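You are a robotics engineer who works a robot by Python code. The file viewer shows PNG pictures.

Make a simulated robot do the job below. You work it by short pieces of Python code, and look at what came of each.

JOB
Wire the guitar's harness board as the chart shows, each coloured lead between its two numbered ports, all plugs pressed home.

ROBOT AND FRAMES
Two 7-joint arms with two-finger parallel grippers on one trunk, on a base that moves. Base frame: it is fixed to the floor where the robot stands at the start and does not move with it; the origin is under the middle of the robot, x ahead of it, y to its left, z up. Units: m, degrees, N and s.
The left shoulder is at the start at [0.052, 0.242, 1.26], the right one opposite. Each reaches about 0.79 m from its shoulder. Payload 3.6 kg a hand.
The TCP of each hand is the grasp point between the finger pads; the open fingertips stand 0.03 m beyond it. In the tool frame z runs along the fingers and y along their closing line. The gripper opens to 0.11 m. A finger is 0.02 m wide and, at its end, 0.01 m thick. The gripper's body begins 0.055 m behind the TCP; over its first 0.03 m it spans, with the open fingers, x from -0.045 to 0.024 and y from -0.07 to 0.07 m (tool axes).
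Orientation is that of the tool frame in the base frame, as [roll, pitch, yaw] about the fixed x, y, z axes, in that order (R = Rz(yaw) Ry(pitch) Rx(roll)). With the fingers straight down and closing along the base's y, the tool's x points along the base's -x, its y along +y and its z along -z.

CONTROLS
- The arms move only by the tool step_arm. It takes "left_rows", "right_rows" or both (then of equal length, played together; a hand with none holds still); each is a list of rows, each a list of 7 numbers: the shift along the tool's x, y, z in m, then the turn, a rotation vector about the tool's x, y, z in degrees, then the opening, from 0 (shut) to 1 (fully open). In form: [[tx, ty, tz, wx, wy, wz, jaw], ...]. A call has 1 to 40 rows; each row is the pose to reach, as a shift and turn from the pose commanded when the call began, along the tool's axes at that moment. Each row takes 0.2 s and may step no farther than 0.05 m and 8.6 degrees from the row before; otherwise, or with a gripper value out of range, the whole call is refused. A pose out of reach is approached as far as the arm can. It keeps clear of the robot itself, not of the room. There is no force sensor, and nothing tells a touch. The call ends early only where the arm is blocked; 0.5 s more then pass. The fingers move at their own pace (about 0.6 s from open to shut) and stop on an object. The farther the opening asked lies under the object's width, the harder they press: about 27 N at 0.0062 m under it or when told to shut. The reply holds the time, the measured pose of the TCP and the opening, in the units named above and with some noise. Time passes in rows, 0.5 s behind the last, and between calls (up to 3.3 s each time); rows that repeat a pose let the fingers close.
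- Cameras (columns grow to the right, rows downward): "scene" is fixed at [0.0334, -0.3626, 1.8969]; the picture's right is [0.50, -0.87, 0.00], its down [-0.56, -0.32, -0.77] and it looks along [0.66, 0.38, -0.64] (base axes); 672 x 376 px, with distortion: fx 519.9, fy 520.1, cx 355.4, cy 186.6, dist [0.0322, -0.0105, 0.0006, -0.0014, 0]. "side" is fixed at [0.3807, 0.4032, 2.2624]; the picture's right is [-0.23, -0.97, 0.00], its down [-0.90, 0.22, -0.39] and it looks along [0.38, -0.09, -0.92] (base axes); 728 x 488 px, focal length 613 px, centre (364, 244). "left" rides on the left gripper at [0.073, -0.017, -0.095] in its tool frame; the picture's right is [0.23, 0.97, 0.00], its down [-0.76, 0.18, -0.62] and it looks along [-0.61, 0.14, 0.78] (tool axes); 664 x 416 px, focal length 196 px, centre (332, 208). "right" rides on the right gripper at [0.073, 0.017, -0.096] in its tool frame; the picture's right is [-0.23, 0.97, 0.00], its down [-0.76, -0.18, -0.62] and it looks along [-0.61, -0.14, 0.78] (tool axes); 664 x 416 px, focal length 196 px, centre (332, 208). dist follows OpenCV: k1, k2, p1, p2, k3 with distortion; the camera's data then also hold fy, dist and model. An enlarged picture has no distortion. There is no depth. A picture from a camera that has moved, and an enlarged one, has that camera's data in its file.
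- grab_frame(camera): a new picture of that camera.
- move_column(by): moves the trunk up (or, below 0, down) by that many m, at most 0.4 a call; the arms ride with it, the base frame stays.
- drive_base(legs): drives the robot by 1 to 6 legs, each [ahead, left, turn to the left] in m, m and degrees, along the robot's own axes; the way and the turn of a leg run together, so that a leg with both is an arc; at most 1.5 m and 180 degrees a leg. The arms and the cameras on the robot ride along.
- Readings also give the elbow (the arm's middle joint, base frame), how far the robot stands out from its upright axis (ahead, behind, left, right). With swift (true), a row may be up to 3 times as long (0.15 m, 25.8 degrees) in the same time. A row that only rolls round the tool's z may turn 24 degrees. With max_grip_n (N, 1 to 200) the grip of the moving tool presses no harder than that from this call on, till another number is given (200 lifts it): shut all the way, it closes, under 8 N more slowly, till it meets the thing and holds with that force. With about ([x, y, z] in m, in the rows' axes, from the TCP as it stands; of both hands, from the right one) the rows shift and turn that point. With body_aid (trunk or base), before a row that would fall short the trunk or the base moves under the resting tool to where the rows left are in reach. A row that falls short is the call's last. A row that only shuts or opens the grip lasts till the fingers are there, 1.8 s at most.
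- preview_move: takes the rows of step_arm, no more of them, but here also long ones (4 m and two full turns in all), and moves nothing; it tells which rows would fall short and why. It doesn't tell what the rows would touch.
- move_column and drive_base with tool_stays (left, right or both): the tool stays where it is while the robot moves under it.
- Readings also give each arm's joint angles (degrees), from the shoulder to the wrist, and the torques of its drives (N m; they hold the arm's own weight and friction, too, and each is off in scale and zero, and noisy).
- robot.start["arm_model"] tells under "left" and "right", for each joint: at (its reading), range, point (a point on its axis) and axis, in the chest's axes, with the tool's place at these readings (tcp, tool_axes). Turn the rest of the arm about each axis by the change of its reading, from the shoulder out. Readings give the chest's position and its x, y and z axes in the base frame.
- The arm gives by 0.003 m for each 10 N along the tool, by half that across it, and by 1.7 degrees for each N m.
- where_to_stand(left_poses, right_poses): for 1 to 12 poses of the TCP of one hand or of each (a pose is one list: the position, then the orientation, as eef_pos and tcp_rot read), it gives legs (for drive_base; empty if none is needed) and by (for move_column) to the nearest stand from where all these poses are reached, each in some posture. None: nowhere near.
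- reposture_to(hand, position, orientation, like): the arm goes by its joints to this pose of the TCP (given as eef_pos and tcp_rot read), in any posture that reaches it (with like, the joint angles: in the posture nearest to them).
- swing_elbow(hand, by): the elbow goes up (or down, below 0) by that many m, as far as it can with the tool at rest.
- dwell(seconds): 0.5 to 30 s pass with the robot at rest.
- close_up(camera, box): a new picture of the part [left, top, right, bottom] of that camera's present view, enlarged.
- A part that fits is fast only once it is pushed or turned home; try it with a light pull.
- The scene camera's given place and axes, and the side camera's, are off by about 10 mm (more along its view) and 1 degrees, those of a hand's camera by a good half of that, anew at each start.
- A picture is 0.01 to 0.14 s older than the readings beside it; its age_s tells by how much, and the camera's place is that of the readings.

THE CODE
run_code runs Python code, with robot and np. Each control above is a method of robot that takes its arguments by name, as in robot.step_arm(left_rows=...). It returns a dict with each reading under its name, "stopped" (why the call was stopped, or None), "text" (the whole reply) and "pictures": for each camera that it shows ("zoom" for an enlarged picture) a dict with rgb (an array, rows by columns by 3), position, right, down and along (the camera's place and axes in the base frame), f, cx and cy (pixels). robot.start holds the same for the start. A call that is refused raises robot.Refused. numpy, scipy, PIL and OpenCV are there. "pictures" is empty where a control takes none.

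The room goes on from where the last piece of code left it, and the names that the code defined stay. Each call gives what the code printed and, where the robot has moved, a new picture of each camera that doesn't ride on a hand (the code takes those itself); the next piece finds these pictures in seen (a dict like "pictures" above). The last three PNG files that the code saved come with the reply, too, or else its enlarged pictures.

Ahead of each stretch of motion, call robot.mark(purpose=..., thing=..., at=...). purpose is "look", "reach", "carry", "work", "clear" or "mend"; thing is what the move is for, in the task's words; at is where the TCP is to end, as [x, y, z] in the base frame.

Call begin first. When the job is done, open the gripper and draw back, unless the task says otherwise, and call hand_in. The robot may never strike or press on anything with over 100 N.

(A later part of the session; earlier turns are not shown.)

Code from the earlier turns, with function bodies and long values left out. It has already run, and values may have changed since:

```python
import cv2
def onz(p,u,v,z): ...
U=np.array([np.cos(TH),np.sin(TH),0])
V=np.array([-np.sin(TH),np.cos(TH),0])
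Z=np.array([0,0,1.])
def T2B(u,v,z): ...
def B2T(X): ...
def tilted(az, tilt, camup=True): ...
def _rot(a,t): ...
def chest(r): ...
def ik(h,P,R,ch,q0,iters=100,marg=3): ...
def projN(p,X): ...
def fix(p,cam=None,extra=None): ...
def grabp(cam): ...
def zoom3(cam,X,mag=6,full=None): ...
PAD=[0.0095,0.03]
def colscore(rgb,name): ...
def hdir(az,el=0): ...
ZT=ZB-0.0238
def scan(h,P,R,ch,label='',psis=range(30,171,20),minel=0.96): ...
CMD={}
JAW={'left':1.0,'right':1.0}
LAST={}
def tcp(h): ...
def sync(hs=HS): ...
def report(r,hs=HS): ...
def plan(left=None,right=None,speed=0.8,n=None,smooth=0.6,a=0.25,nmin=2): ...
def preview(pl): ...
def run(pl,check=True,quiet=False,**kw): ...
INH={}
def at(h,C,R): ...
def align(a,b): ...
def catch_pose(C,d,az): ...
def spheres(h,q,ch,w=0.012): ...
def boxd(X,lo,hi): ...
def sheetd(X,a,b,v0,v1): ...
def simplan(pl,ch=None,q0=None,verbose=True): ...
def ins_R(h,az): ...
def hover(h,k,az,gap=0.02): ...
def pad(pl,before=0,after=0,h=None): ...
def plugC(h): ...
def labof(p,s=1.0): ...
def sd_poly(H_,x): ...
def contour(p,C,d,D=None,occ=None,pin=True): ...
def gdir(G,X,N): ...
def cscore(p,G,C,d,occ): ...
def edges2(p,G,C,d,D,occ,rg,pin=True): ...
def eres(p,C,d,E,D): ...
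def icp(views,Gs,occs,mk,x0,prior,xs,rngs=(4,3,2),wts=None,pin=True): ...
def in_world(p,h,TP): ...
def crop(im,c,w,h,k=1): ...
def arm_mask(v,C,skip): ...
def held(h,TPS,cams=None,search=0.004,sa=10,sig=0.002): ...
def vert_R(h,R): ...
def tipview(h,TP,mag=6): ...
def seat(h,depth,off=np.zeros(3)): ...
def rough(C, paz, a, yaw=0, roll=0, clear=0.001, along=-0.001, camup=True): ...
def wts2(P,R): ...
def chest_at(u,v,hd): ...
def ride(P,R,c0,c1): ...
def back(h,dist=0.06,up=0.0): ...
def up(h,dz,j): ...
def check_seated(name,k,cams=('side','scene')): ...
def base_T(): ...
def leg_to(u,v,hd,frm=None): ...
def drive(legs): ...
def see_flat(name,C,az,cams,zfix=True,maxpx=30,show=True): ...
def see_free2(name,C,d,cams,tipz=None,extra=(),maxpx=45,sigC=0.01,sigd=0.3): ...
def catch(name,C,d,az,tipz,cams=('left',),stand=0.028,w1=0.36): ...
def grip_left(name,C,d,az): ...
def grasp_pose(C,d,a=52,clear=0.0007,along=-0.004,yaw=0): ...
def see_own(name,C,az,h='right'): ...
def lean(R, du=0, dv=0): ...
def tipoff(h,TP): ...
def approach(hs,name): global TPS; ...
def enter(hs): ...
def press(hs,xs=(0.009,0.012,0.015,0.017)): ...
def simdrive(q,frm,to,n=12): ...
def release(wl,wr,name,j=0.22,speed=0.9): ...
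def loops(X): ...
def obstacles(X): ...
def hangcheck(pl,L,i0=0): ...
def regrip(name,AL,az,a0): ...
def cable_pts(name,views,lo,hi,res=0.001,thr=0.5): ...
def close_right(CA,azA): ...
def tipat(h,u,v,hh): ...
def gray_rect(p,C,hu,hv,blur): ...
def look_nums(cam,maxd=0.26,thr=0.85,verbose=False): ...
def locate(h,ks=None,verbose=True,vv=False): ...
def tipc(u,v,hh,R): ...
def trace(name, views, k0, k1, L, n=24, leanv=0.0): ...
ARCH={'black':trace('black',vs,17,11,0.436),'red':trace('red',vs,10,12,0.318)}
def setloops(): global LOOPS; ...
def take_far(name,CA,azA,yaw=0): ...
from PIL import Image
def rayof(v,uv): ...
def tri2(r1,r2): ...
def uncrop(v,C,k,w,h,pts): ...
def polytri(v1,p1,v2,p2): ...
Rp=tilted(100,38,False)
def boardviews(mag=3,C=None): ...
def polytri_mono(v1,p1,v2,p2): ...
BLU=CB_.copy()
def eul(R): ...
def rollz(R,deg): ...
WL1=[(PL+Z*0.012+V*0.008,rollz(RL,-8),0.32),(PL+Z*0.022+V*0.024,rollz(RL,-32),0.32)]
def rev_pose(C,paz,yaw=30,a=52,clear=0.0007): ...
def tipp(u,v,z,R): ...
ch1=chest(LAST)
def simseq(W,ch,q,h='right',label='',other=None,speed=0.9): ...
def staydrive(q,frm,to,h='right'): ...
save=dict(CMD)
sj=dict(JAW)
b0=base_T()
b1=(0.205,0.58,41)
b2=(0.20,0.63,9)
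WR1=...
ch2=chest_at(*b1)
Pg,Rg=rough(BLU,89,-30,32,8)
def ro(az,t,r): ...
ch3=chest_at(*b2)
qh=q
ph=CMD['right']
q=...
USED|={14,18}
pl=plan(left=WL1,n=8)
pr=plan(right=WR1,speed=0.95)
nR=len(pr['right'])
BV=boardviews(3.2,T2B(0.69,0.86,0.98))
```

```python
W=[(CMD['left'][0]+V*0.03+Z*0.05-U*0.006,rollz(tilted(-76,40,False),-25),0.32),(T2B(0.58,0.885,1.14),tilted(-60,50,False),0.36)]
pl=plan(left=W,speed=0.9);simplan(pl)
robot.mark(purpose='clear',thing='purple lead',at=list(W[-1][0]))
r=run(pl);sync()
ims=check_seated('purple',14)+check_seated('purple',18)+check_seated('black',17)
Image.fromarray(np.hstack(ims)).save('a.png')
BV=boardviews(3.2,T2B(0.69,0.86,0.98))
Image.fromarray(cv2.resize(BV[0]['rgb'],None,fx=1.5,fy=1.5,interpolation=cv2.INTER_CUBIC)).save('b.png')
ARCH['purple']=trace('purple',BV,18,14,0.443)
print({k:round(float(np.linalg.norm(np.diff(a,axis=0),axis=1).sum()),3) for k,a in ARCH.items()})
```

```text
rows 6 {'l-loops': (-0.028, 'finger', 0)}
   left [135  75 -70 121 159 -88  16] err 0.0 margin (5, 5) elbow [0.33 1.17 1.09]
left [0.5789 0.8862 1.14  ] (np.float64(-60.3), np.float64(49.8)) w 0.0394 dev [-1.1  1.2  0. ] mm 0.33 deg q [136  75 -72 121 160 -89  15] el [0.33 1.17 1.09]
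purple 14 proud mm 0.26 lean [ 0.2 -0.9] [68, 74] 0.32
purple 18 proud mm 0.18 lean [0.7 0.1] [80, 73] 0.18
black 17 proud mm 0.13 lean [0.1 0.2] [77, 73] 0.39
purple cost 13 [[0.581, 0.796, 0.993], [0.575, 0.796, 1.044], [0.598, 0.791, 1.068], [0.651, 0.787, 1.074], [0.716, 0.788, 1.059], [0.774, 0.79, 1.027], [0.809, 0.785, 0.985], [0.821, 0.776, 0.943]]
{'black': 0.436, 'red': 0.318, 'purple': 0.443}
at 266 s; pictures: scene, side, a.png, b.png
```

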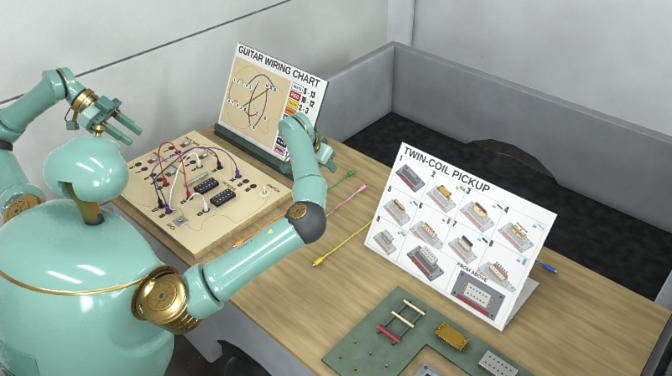

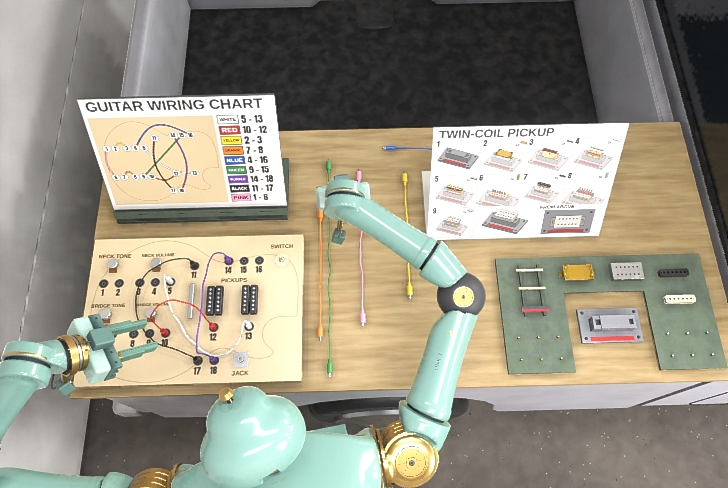

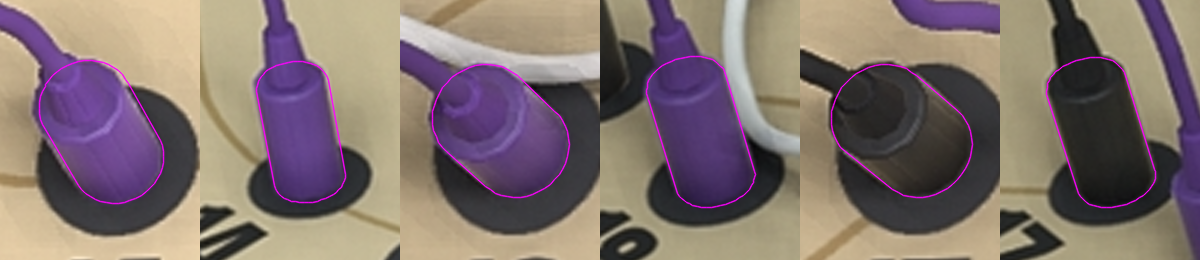

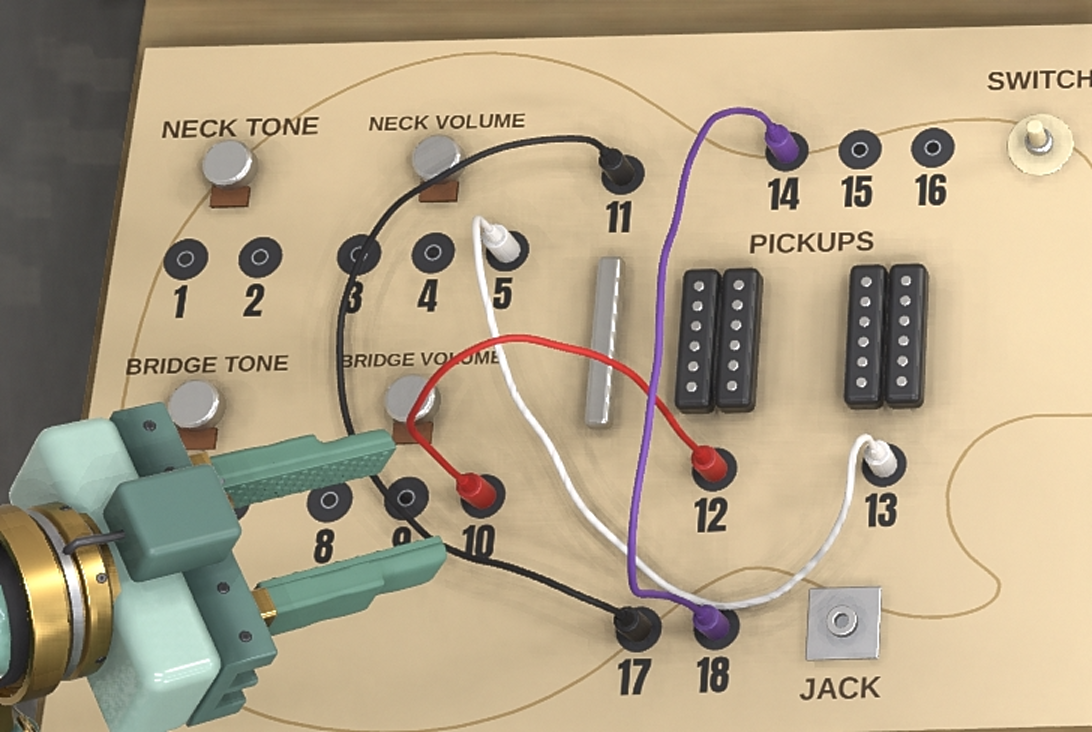

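```python
setloops()
L=leg_to(*b1);print(L)
simdrive(LAST,base_T(),b1)
def drive2(legs,stay):
    r=robot.drive_base(legs=legs,tool_stays=stay);CMD.clear();report(r);sync();print('base',base_T(),r['time'],r.get('stopped'));return r
robot.mark(purpose='reach',thing='blue lead',at=list(Pg))
r=drive2([L],'right');print(r['text'][:300])
```

```text
[-0.01001698954687333, -0.0226913216587379, 31.7]
drive [-0.01  -0.023 31.7  ] {'l-loops': (0.08, 'finger', np.float64(0.0)), 'r-chart': (0.045, 'finger', np.float64(0.33)), 'r-board': (0.09, 'finger', np.float64(0.92)), 'r-loops': (0.023, 'cam', np.float64(0.92))}
left [0.3723 1.0169 1.1388] (np.float64(-28.3), np.float64(49.7)) w 0.0394  q [136  75 -72 121 160 -88  15] el [0.01 1.13 1.09]
right [0.9305 0.5065 1.0309] (np.float64(5.8), np.float64(32.4)) w 0.0368  q [ 146   87  -99  108  115 -120   93] el [0.69 0.27 1.06]
base [ 0.2067  0.5799 41.6   ] 271.8 None
time: 271.8
left_eef_pos: [0.5777, 0.9171, 1.1397]
left_tcp_rot: [-179.9, 49.6, 140.0]
left_width: 0.0394
left_joint angles: [135.8, 75.4, -71.7, 121.0, 159.5, -88.5, 15.4]
left_joint torques: [5.84, -4.07, 4.66, -2.93, 0.11, 0.45, -0.09]
left_elbow: [0.2506, 1.0975, 1.0939]
right_eef_pos: [1.0153,
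at 272 s; pictures: scene, side
```

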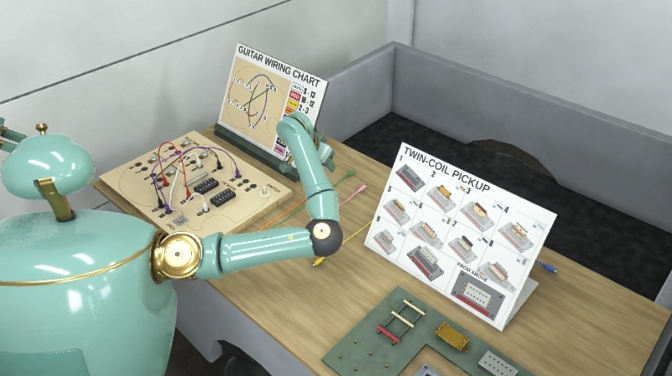

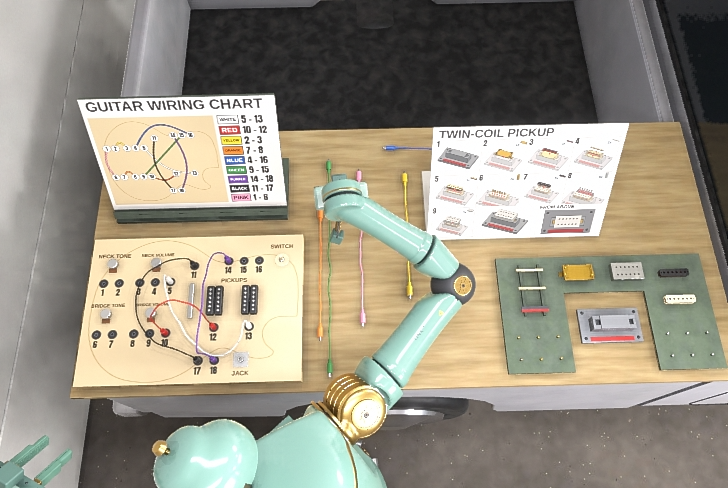

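```python
def rev_pose(C,paz,yaw=33,a=33,roll=7,clear=0.0,along=0.002):
    R=tilted(paz+yaw,-a,True);ax=hdir(np.radians(paz+yaw));R=_rot(ax,np.radians(roll)*np.sign(np.cross(ax,Z)@-U))@R
    # the pads' lower corner (camera side) goes beside the plug's middle
    mid=np.r_[C[:2],ZT+0.006]+ax*along;pt=R@[0.0097,0,PAD[1]];P=mid-pt
    low=min((P+R@[0.0097,y,PAD[1]])[2] for y in(-.019,.019));dz=ZT+clear-low
    up=-R[:,2]*np.cos(np.radians(a))-R[:,0]*np.sin(np.radians(a))
    return P+up*dz/up[2],R
Pg,Rg=rev_pose(BLU,89);print(B2T(Pg),B2T(Pg+Rg@[0.0097,0,PAD[1]]),B2T(Pg-Rg[:,2]*0.19))
pl=plan(right=[(Pg+Z*0.03,Rg,0.36),(Pg,Rg,0.36)]);simplan(pl);print(preview(pl))
pl=plan(right=[(Pg+Z*0.028-U*0.003,Rg,0.36)],speed=0.9);simplan(pl)
robot.mark(purpose='reach',thing='blue lead',at=list(Pg))
r=run(pl)
if r:
    CA,azA,im=see_own('blue',BLU,np.radians(89));Image.fromarray(np.hstack([im,grabp('right')['rgb']])).save('a.png')
```

```text
[1.1222 0.387  0.9097] [1.1292 0.3825 0.8804] [1.0509 0.4645 1.0678]
rows 14 {'r-poster': (0.087, 'body', 7)}
   right [ 119   58 -109   34   97  -90  106] err 0.0001 margin (25, 1) elbow [0.77 0.41 1.06]
every row is in reach
rows 11 {'r-poster': (0.087, 'body', 6)}
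   right [ 123   59 -109   35   97  -94  107] err 0.0002 margin (25, 1) elbow [0.76 0.41 1.07]
right [1.116  0.3857 0.9364] (np.float64(-47.5), np.float64(33.4)) w 0.0387 dev [-3.1 -1.2 -1.2] mm 0.25 deg q [ 122   60 -106   38   95  -95  109] el [0.76 0.4  1.08]
blue lying [1.1321 0.378  0.8841] shift [ 2.2 -2.5  0. ] az 89.2 grow 0.03 [84] 0.26
at 275 s; pictures: scene, side, a.png
```

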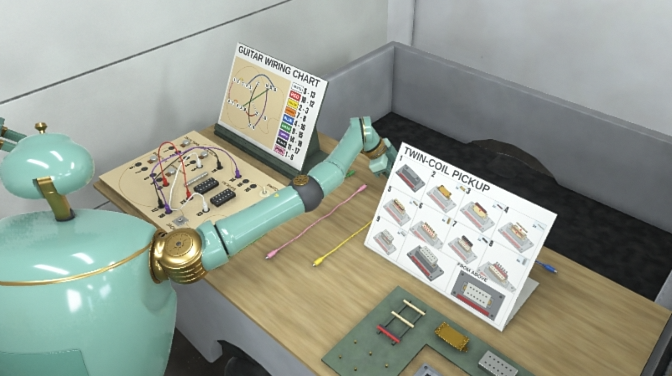

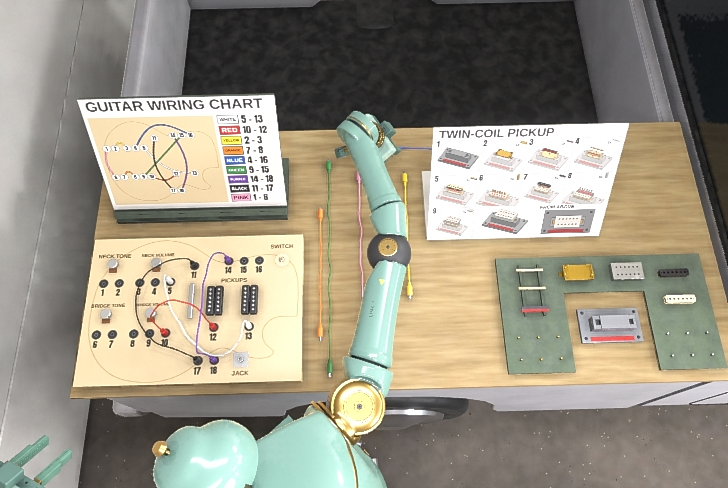

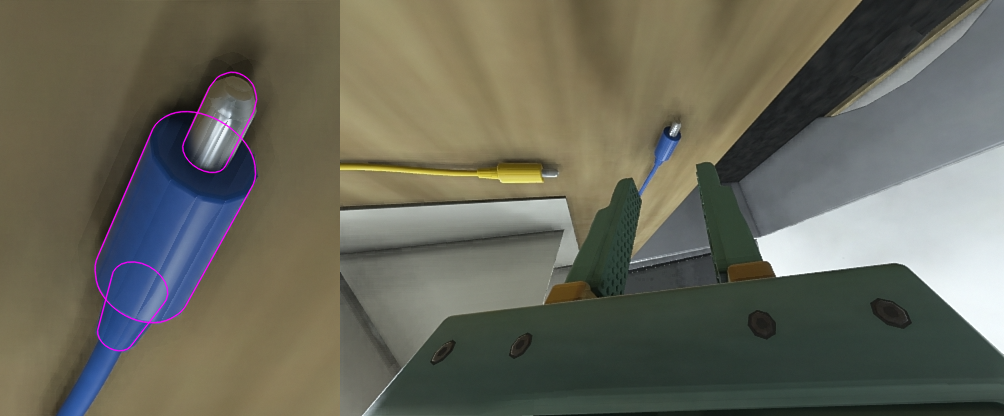

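```python
CMD['right']=tcp('right');Pg,Rg=rev_pose(CA,89.2,clear=0.0002,along=0.003)
pl=plan(right=[(Pg+Z*0.010,Rg,0.32),(Pg,Rg,0.29)],n=5);pl['right']+=[(Pg,Rg,0.0)]
r=run(pl,check=False)
v=zoom3('right',CA,4);v2=zoom3('side',CA,6)
Image.fromarray(np.hstack([v['rgb'],grabp('right')['rgb']])).save('a.png')
```

```text
right [1.1247 0.3848 0.9109] (np.float64(-47.2), np.float64(34.0)) w 0.0105 dev [ 0.9 -0.5  1. ] mm 0.33 deg q [ 117   58 -105   32   94  -89  104] el [0.77 0.42 1.06]
at 276 s; pictures: scene, side, a.png
```

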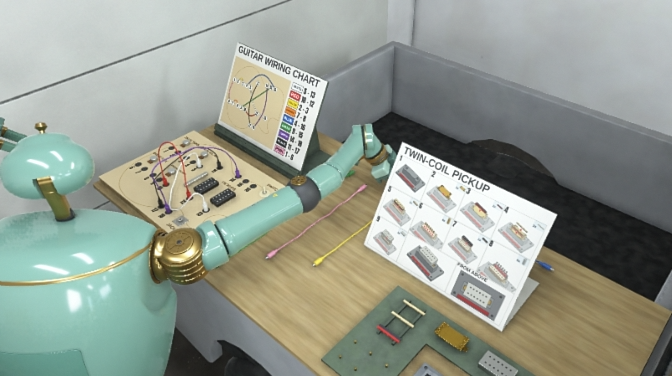

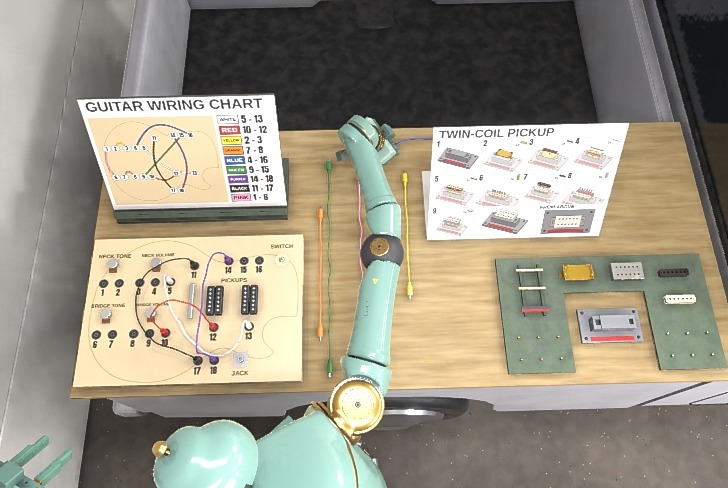

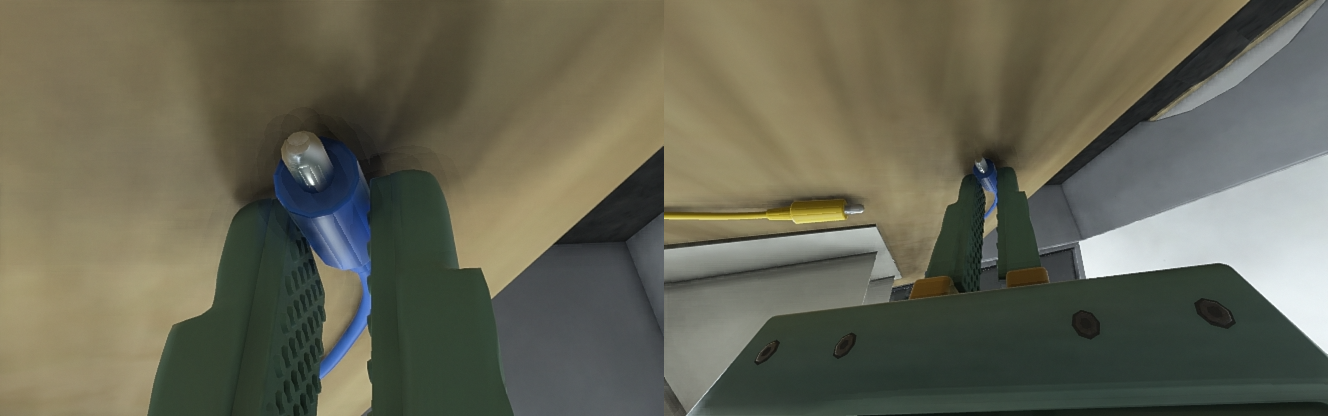

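```python
P,R=tcp('right');CMD['right']=(P,R)
d=R.T@hdir(np.radians(122.2));d[1]=0;d/=np.linalg.norm(d);c=R.T@(CA-P);c[1]=0;INH['right']=(c,d);print(c,d)
LB=0.455
def hang(u,v,slack,R,l=0.04,z0=ZT,L=None):
    e=-R@INH['right'][1];th=np.arccos(np.clip(-e[2],-1,1));hz=e*[1,1,0];hz/=max(np.linalg.norm(hz),1e-6)
    off=0.021*np.sin(th)+2*l*np.sin(th/2);drop=0.021*np.cos(th)+(L or LB)-2*l*(1-np.cos(th/2))+0.042
    return at('right',T2B(u,v,z0+drop-slack)-hz*off,R)
W=[at('right',T2B(1.118,0.40,0.98),ro(-48,37,0)),at('right',T2B(1.085,0.425,1.14),ro(-30,55,-8)),hang(1.125,0.46,0.018,ro(-10,76,-35))]
for w in W:print(np.round(B2T(w[0]+w[1]@c),3),np.round(B2T(-w[1]@d),2))
pl=plan(right=W,speed=0.85);q,b=simplan(pl)
save=dict(CMD);CMD['right']=W[-1]
W2=[hang(1.10,0.42,0.012,ro(-3,80,-85)),hang(0.99,0.405,0.012,ro(3,80,-140)),hang(0.87,0.405,0.012,ro(8,78,-180))]
for w in W2:print(np.round(B2T(w[0]+w[1]@c),3),np.round(B2T(-w[1]@d),2))
q0=dict(LAST);q0.update(q);simplan(plan(right=W2,speed=0.9),q0=q0);CMD.update(save)
print(preview(pl))
```

```text
[0.0067 0.     0.0278] [ 0.8358  0.     -0.549 ]
[1.118 0.4   0.98 ] [ 0.67 -0.74  0.06]
[1.085 0.425 1.14 ] [ 0.86 -0.36  0.36]
[1.045 0.424 1.305] [0.77 0.35 0.53]
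rows 17 {'r-chart': (0.09, 'wrist', 3), 'r-poster': (0.09, 'body', 5)}
   right [ 163   70  -97   79   72 -102   35] err 0.0002 margin (7, 1) elbow [0.71 0.32 1.15]
[1.054 0.358 1.341] [ 0.6   0.8  -0.02]
[0.964 0.369 1.373] [ 0.4   0.56 -0.73]
[0.848 0.402 1.381] [ 0.36  0.05 -0.93]
rows 26 {}
   right [ 169   73  -66   99  115 -147  -97] err 0.0002 margin (1, 1) elbow [0.69 0.29 1.15]
every row is in reach
at 276 s; pictures: scene, side
```

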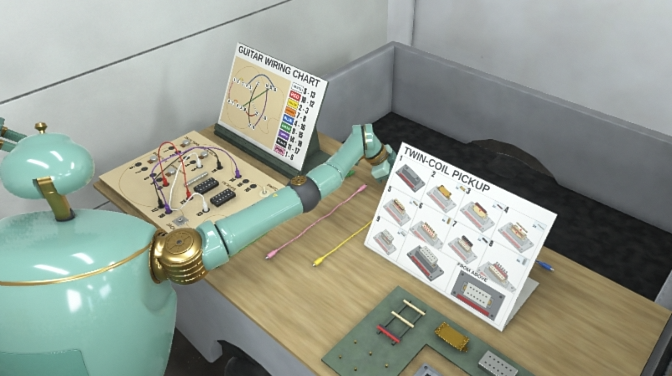

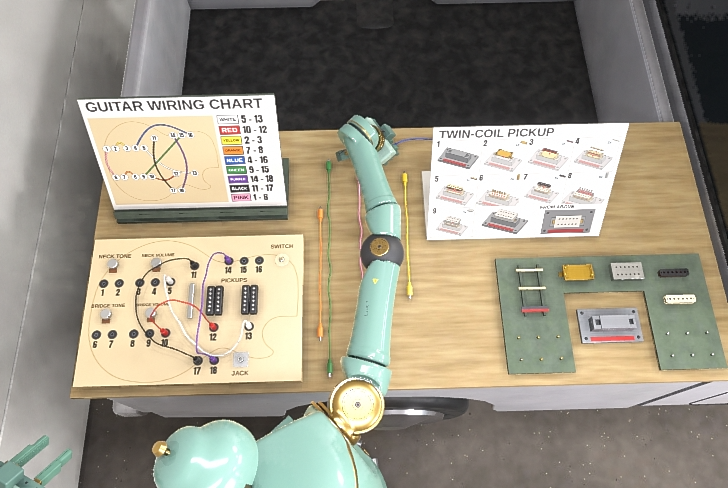

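```python
W=[at('right',T2B(1.118,0.40,0.98),ro(-48,37,0)),at('right',T2B(1.085,0.425,1.14),ro(-30,55,-8)),(*hang(1.125,0.455,0.022,ro(-10,76,-35)),0.,1.3)]
pl=plan(right=W,speed=0.85)
robot.mark(purpose='carry',thing='blue lead: draw it out from behind the poster',at=list(W[-1][0]))
r=run(pl)
C=T2B(1.11,0.38,0.92);ims=[fix(zoom3(c,C,3))['rgb'][:376] for c in('side','scene')]
Image.fromarray(np.hstack(ims)).save('a.png');Image.fromarray(grabp('right')['rgb']).save('b.png')
```

```text
right [1.0221 0.4272 1.3132] (np.float64(-9.8), np.float64(76.0)) w 0.0104 dev [1.6 0.4 0.5] mm 0.17 deg q [ 153   70  -82   79   70 -105   32] el [0.72 0.33 1.13]
at 283 s; pictures: scene, side, a.png, b.png
```

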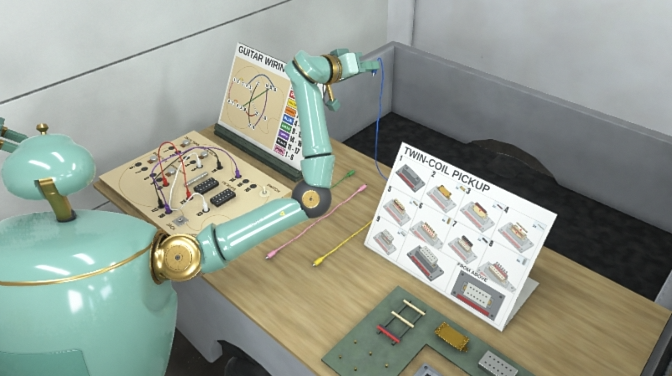

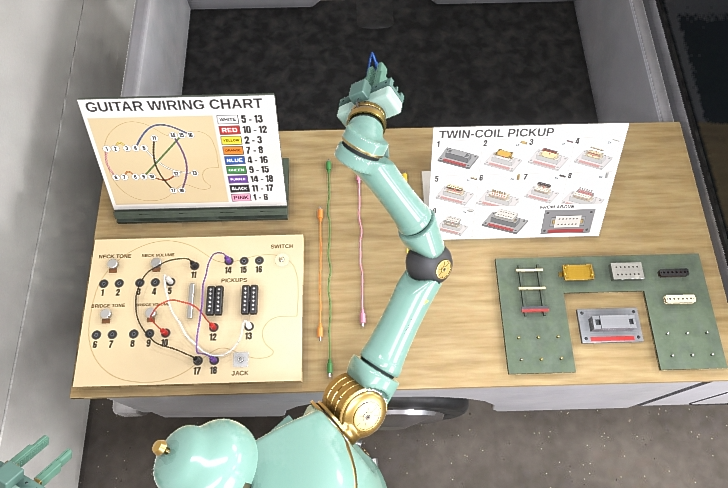

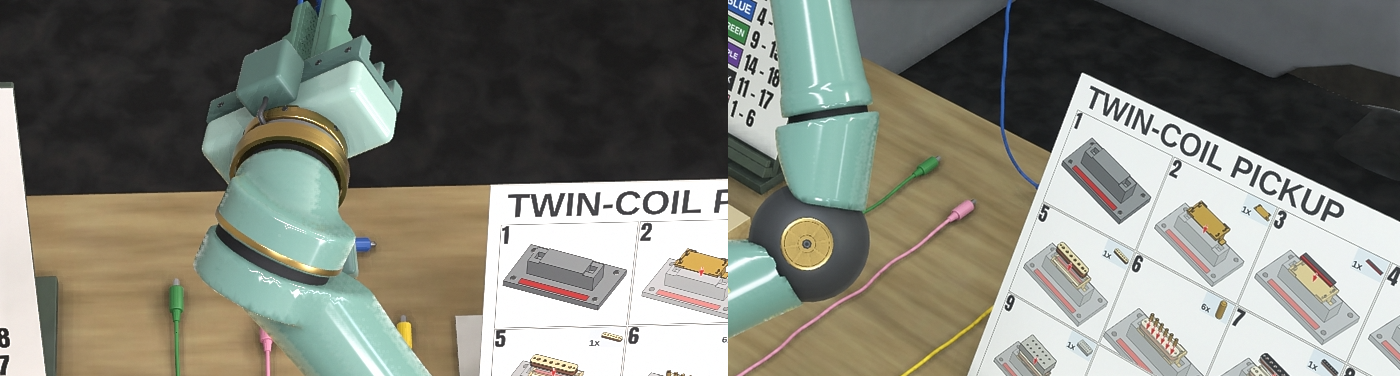

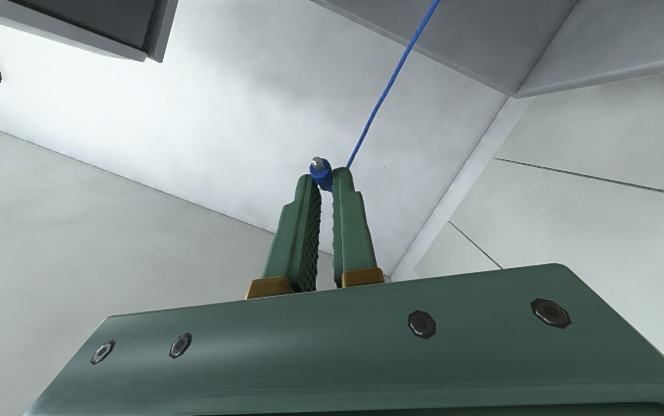

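```python
vs=fix(zoom3('side',T2B(1.125,0.385,0.885),6));vc=fix(zoom3('scene',T2B(1.08,0.43,1.12),2.2));vt=fix(zoom3('side',T2B(1.08,0.43,1.31),6))
Image.fromarray(np.hstack([vs['rgb'],vt['rgb']])).save('a.png');Image.fromarray(cv2.resize(vc['rgb'],None,fx=2,fy=2)).save('b.png')
vr=fix(grabp('right'));m=colscore(vr['rgb'],'blue')>0.4;p1=np.array([(np.nonzero(m[y])[0].mean(),y) for y in range(5,155,20)])
m2=cv2.morphologyEx((colscore(vc['rgb'],'blue')>0.4).astype(np.uint8),cv2.MORPH_TOPHAT,np.ones((9,9),np.uint8))>0
x0=projN(vc,T2B(1.10,0.44,1.15))[0];p2=np.array([(np.median(xs),y) for y in range(60,330,6) for xs in[[x for x in np.nonzero(m2[y])[0] if abs(x-x0)<40]] if xs])
print(np.round(polytri(vr,p1,vc,p2),3))
```

```text
[[1.099 0.444 1.182 0.   ]
 [1.1   0.443 1.193 0.   ]
 [1.099 0.441 1.206 0.   ]
 [1.099 0.44  1.219 0.   ]
 [1.097 0.438 1.232 0.   ]
 [1.097 0.436 1.247 0.   ]
 [1.086 0.434 1.263 0.   ]
 [1.063 0.432 1.278 0.   ]]
at 283 s; pictures: a.png, b.png
```

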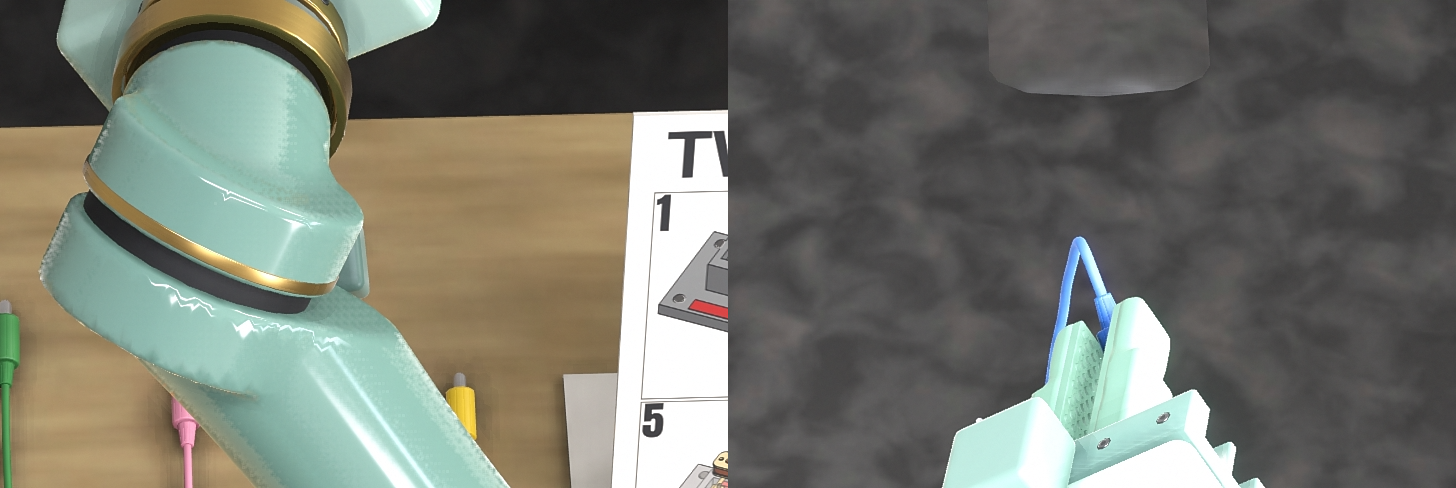

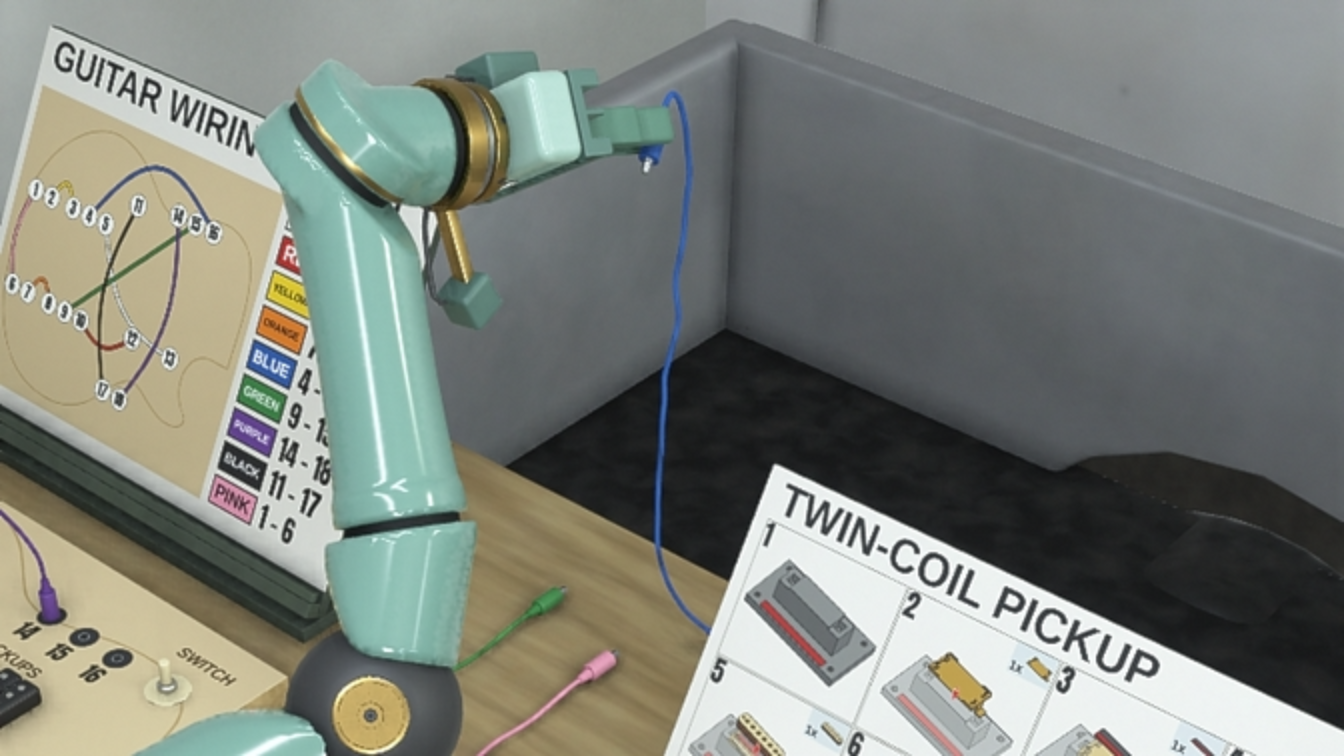

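```python
hang.__defaults__=(0.022,ZT,None)
save=dict(CMD);b2=(0.205,0.625,10)
q=staydrive({k:LAST[k] for k in('left_joint angles','right_joint angles')},base_T(),b2);ch3=chest_at(*b2)
c0=chest(LAST);CMD['left']=ride(*CMD['left'],c0,ch3);print(B2T(CMD['left'][0]))
simdrive(LAST,base_T(),b2)
def dragplan():
    WR=[hang(1.04,0.42,0.016,ro(0,84,-75)),hang(0.92,0.405,0.012,ro(8,84,-130)),hang(0.78,0.41,0.011,ro(20,82,-175)),(*hang(0.615,0.425,0.011,tilted(35,84)),0.,1.5)]
    WL=[(T2B(0.59,0.74,1.14),tilted(-70,42,False),0.4),(T2B(0.592,0.535,1.0),tilted(-76,38,False),0.4)]
    pr=plan(right=WR,speed=0.92);n=len(pr['right']);pl=plan(left=WL,speed=0.7);pr['left']=pad(pl['left'],before=n-len(pl['left']),h='left');return pr,WR,WL
pl,WR,WL=dragplan();q0=dict(LAST);q0.update(q);simplan(pl,ch3,q0)
CMD.update(save)
```

```text
stay [140.  28. -84.  53.  71. -79.  31.] 0.0 [0.64 0.33 1.19]
[0.5783 0.9143 1.142 ]
drive [  0.018   0.042 -31.6  ] {'l-loops': (0.087, 'finger', np.float64(1.0))}
rows 32 {'l-loops': (0.028, 'finger', 20)}
   right [ 169   70  -59  112  138 -103 -109] err 0.0002 margin (1, 1) elbow [0.48 0.14 1.16]
   left [133   6 -89 114 113 -57  43] err 0.0002 margin (4, 5) elbow [0.57 0.94 1.17]
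   plug distance [0.68 0.68 0.68 0.68 0.69 0.69 0.69 0.7  0.7  0.7  0.69 0.68 0.68 0.67
 0.67 0.66 0.64 0.61 0.58 0.54 0.5  0.47 0.44 0.42 0.41 0.4  0.4  0.4
 0.41 0.41 0.42 0.42]
at 283 s; pictures: none, as the robot has not moved
```

```python
robot.mark(purpose='carry',thing='blue lead',at=list(WR[-1][0]))
r=drive2([leg_to(*b2)],'right')
pl,WR,WL=dragplan();simplan(pl);hangcheck(pl,0.49);print(preview(pl))
C=T2B(1.10,0.42,0.90);ims=[fix(zoom3(c,C,4))['rgb'][:376] for c in('side','scene')]
Image.fromarray(np.hstack(ims)).save('a.png')
```

```text
left [0.5688 0.9198 1.1396] (np.float64(-58.6), np.float64(49.7)) w 0.0394  q [136  75 -72 121 160 -89  16] el [0.32 1.19 1.09]
right [1.027  0.4457 1.3115] (np.float64(-8.8), np.float64(75.9)) w 0.0104  q [138  25 -78  48  68 -79  27] el [0.64 0.35 1.18]
base [ 0.204   0.6228 11.    ] 287.9 None
rows 32 {'l-loops': (0.027, 'finger', 20)}
   right [ 169   70  -59  112  138 -105 -109] err 0.0001 margin (1, 1) elbow [0.48 0.14 1.16]
   left [133   5 -89 112 114 -57  41] err 0.0002 margin (4, 5) elbow [0.56 0.94 1.17]
   plug distance [0.68 0.68 0.69 0.69 0.69 0.69 0.7  0.7  0.71 0.71 0.7  0.69 0.69 0.68
 0.68 0.67 0.65 0.62 0.58 0.54 0.51 0.47 0.44 0.42 0.41 0.4  0.4  0.4
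 0.41 0.41 0.42 0.42]
lead to right arm [0.24 0.24 0.24 0.24 0.24 0.24 0.24 0.2  0.21 0.21 0.21 0.2  0.2  0.2
 0.2  0.2  0.2  0.2  0.2  0.2  0.19 0.19 0.19 0.19 0.19 0.19 0.18 0.18
 0.17 0.16 0.16 0.16]
every row is in reach
at 288 s; pictures: scene, side, a.png
```

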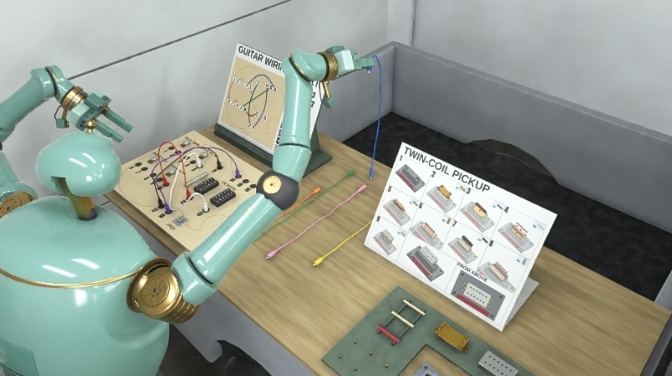

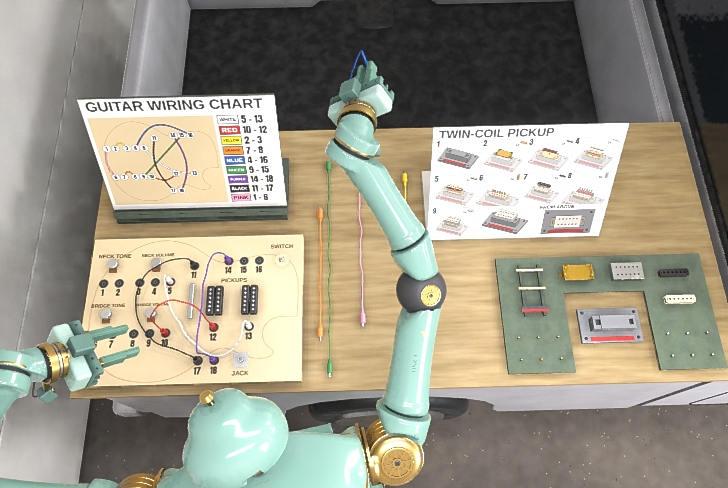

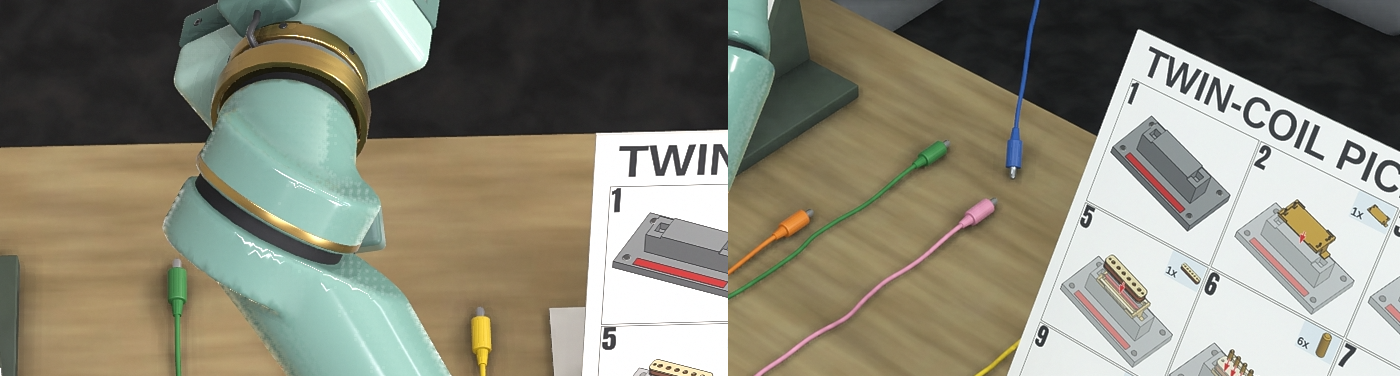

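```python
ims=[]
for i in range(4):
    v=fix(zoom3('scene',T2B(1.11,0.465,0.90),6));ims.append(v['rgb'][:,200:470]);m=colscore(v['rgb'],'blue')>0.4;ys,xs=np.nonzero(m);k=ys>ys.max()-8
    print(v['r']['time'],xs[k].mean(),ys.max(),np.round(B2T(onz(v,xs[k].mean(),ys.max(),ZT+0.008)),4))
Image.fromarray(np.hstack(ims)).save('a.png')
vc=fix(zoom3('scene',T2B(1.09,0.45,1.10),2.2));Image.fromarray(cv2.resize(vc['rgb'],None,fx=2,fy=2)).save('b.png')
print(B2T(CMD['right'][0]+CMD['right'][1]@INH['right'][0]))
```

```text
Traceback (most recent call last):
  File "code129", line 4, in <module>
    print(v['r']['time'],xs[k].mean(),ys.max(),np.round(B2T(onz(v,xs[k].mean(),ys.max(),ZT+0.008)),4))
          ~~~~~~^^^^^^^^
KeyError: 'time'
at 288 s; pictures: 1794_zoom.png
```

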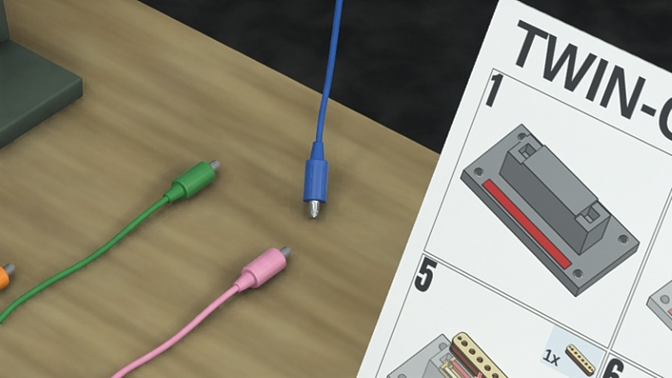

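```python
v=fix(zoom3('scene',T2B(1.11,0.465,0.90),6))
for z in(0,0.01,0.02,0.03,0.04,0.05):print(z,np.round(B2T(onz(v,313,218,ZT+z)),4))
print('plug A',B2T(CMD['right'][0]+CMD['right'][1]@INH['right'][0]))
vc=fix(zoom3('scene',T2B(1.09,0.45,1.10),2.2));Image.fromarray(cv2.resize(vc['rgb'],None,fx=2,fy=2)).save('b.png')
vr=fix(grabp('right'));m=colscore(vr['rgb'],'blue')>0.4;p1=np.array([(np.nonzero(m[y])[0].mean(),y) for y in range(5,125,20)])
m2=cv2.morphologyEx((colscore(vc['rgb'],'blue')>0.4).astype(np.uint8),cv2.MORPH_TOPHAT,np.ones((9,9),np.uint8))>0
x0=projN(vc,T2B(1.10,0.46,1.15))[0];p2=np.array([(np.median(xs),y) for y in range(75,330,6) for xs in[[x for x in np.nonzero(m2[y])[0] if abs(x-x0)<25]] if xs])
print(np.round(polytri(vr,p1,vc,p2),3))
Image.fromarray(np.hstack([vr['rgb'],grabp('left')['rgb']])).save('a.png')
print(projN(fix(grabp('left')),T2B(1.11,0.465,0.90)))
```

```text
0 [1.1048 0.4756 0.8781]
0.01 [1.0951 0.4676 0.8881]
0.02 [1.0853 0.4596 0.8981]
0.03 [1.0756 0.4516 0.9081]
0.04 [1.0659 0.4436 0.9181]
0.05 [1.0561 0.4356 0.9281]
plug A [1.0517 0.4381 1.2995]
[[1.139 0.473 1.161 0.   ]
 [1.134 0.472 1.176 0.   ]
 [1.13  0.47  1.192 0.   ]
 [1.126 0.467 1.208 0.   ]
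 [1.123 0.464 1.225 0.   ]
 [1.118 0.461 1.242 0.   ]]
[369.1177 162.805 ]
at 288 s; pictures: b.png, a.png
```

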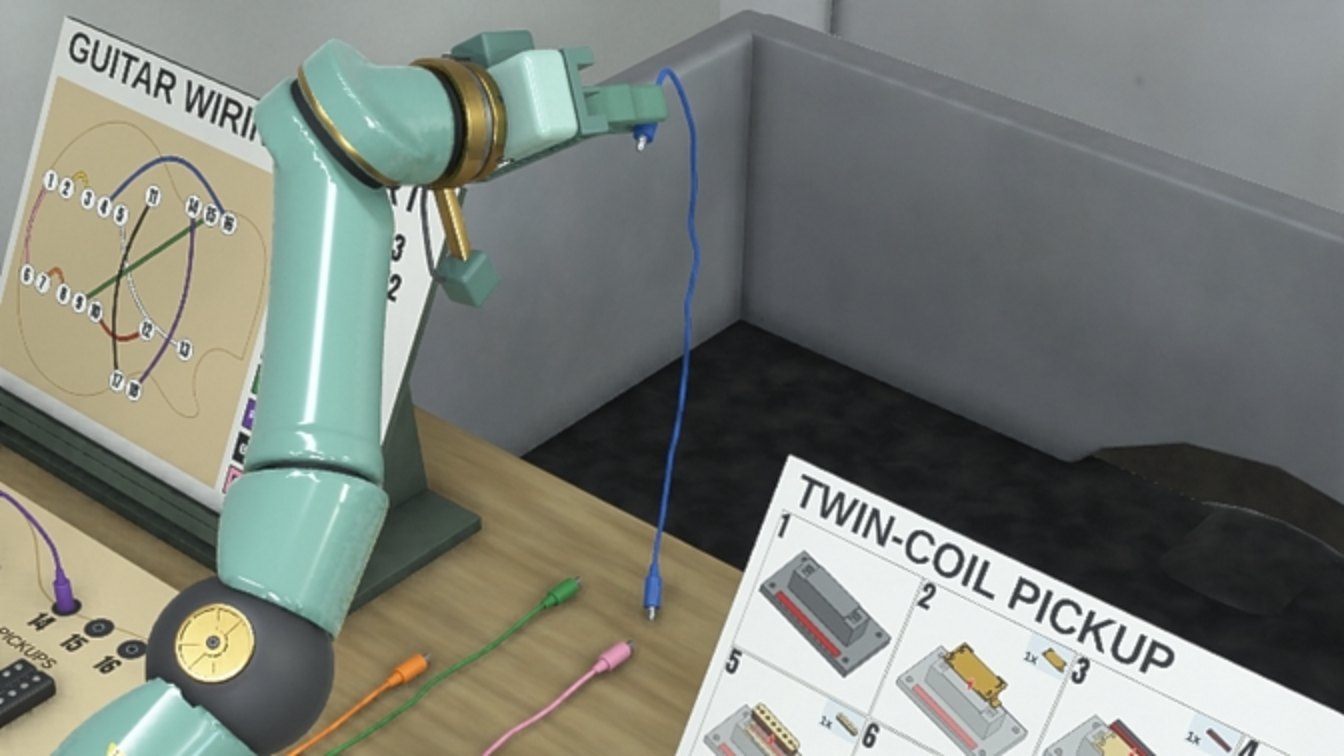

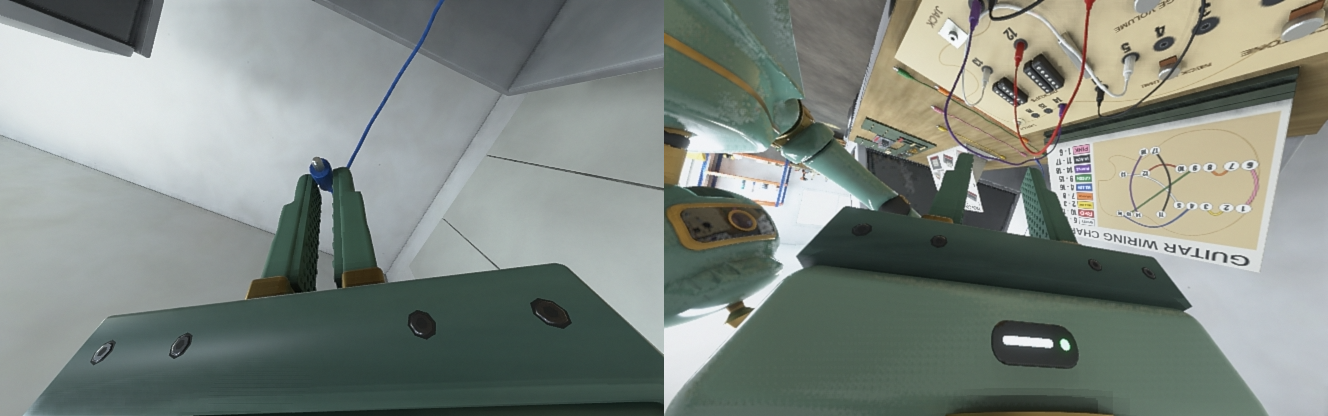

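```python
def dragplan():
    WR=[hang(1.06,0.505,0.022,ro(2,84,-70)),hang(0.93,0.502,0.018,ro(10,84,-130)),hang(0.78,0.50,0.013,ro(22,82,-175)),(*hang(0.612,0.495,0.011,tilted(38,84)),0.,1.6)]
    WL=[(T2B(0.585,0.76,1.145),tilted(-70,42,False),0.4),(T2B(0.592,0.61,1.01),tilted(-76,38,False),0.4)]
    pr=plan(right=WR,speed=0.92);n=len(pr['right']);pl=plan(left=WL,speed=0.65);pr['left']=pad(pl['left'],before=n-len(pl['left']),h='left');return pr,WR,WL
pl,WR,WL=dragplan();q,b=simplan(pl);hangcheck(pl,0.49)
robot.mark(purpose='carry',thing='blue lead: bring its hanging plug to the left hand',at=list(WR[-1][0]))
if min(v[0] for v in b.values())>0.015:
    r=run(pl)
    C=T2B(0.62,0.495,ZT+0.02);pz=zoom3('left',C,3);Image.fromarray(pz['rgb']).save('a.png')
    Image.fromarray(np.hstack([fix(zoom3(c,C,4))['rgb'][:376] for c in('side','scene')])).save('b.png')
```

```text
rows 33 {'l-loops': (0.03, 'finger', 23)}
   right [ 169   63  -61  115  132  -98 -104] err 0.0002 margin (1, 1) elbow [0.49 0.16 1.19]
   left [131  19 -86 121 119 -61  36] err 0.0 margin (4, 5) elbow [0.55 1.01 1.16]
   plug distance [0.68 0.68 0.68 0.68 0.68 0.68 0.67 0.67 0.66 0.65 0.65 0.64 0.63 0.62
 0.61 0.6  0.59 0.58 0.57 0.54 0.51 0.48 0.44 0.41 0.39 0.37 0.37 0.38
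 0.38 0.39 0.4  0.41 0.41]
lead to right arm [0.24 0.24 0.24 0.24 0.24 0.24 0.24 0.21 0.21 0.21 0.21 0.2  0.2  0.2
 0.2  0.2  0.2  0.2  0.2  0.2  0.2  0.19 0.19 0.19 0.19 0.19 0.19 0.19
 0.19 0.19 0.18 0.18 0.18]
right [0.5736 0.4645 1.3784] (np.float64(37.8), np.float64(83.8)) w 0.0108 dev [-0.3 -0.7  0.6] mm 0.40 deg q [ 156   57  -44  114  132 -111  -96] el [0.53 0.19 1.19]
left [0.592  0.6077 1.0088] (np.float64(-75.8), np.float64(38.1)) w 0.0437 dev [-0.  -2.3 -1.2] mm 0.21 deg q [131  18 -86 121 119 -61  37] el [0.54 1.01 1.16]
at 297 s; pictures: scene, side, a.png, b.png
```

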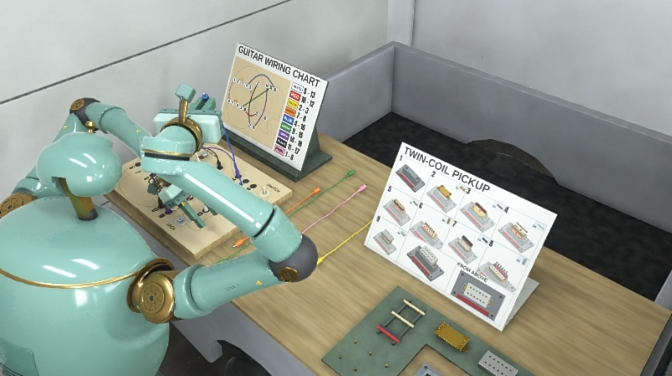

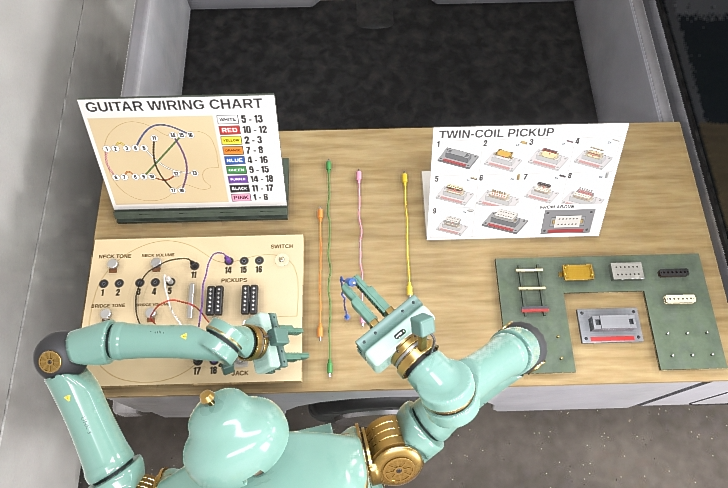

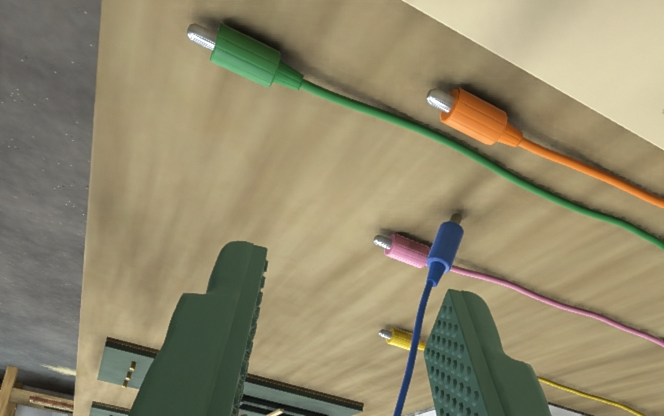

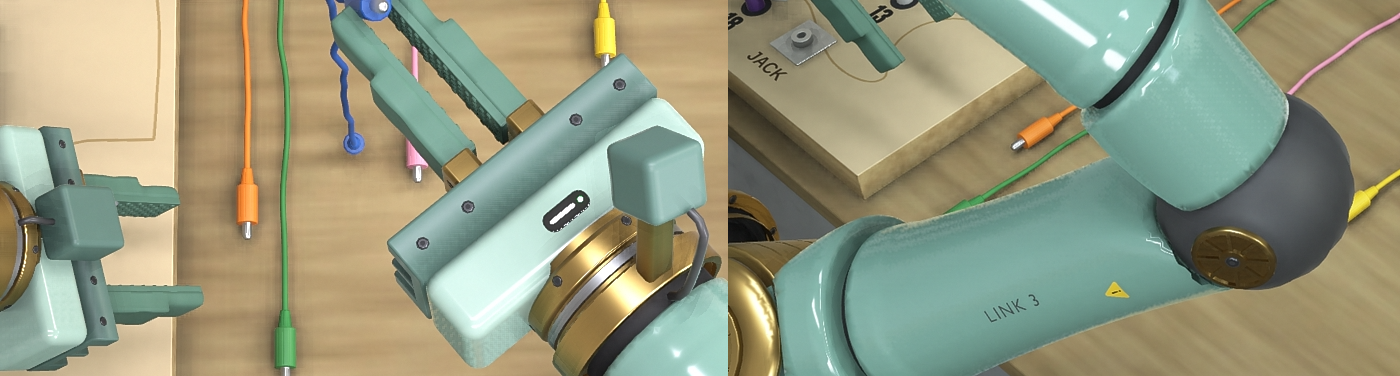

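```python
C=T2B(0.67,0.50,ZT+0.02);pz=zoom3('left',C,3);v=fix(pz);m=colscore(v['rgb'],'blue')>0.4;ys,xs=np.nonzero(m);k=ys<ys.min()+6
tip=onz(v,xs[k].mean()+2,ys.min()-10,ZT);print(B2T(tip))
d0=-Z+U*0.25;d0/=np.linalg.norm(d0)
CB,dB,ims=see_free2('blue',tip-d0*.02,d0,['left','side'],tipz=ZT)
Image.fromarray(np.hstack(ims+[pz['rgb'][:400]])).save('a.png')
```

```text
[0.6785 0.4981 0.8781]
blue free [0.6764 0.499  0.8985] lean u,v [14.5  1. ] grow -0.11 [79, 81] 1.15
   refined [0.6766 0.4987 0.8984] lean [14.5  0.7] [96, 48] 0.42 sd [0.1 0.1 0.1] [0.3 0.6]
at 297 s; pictures: a.png
```

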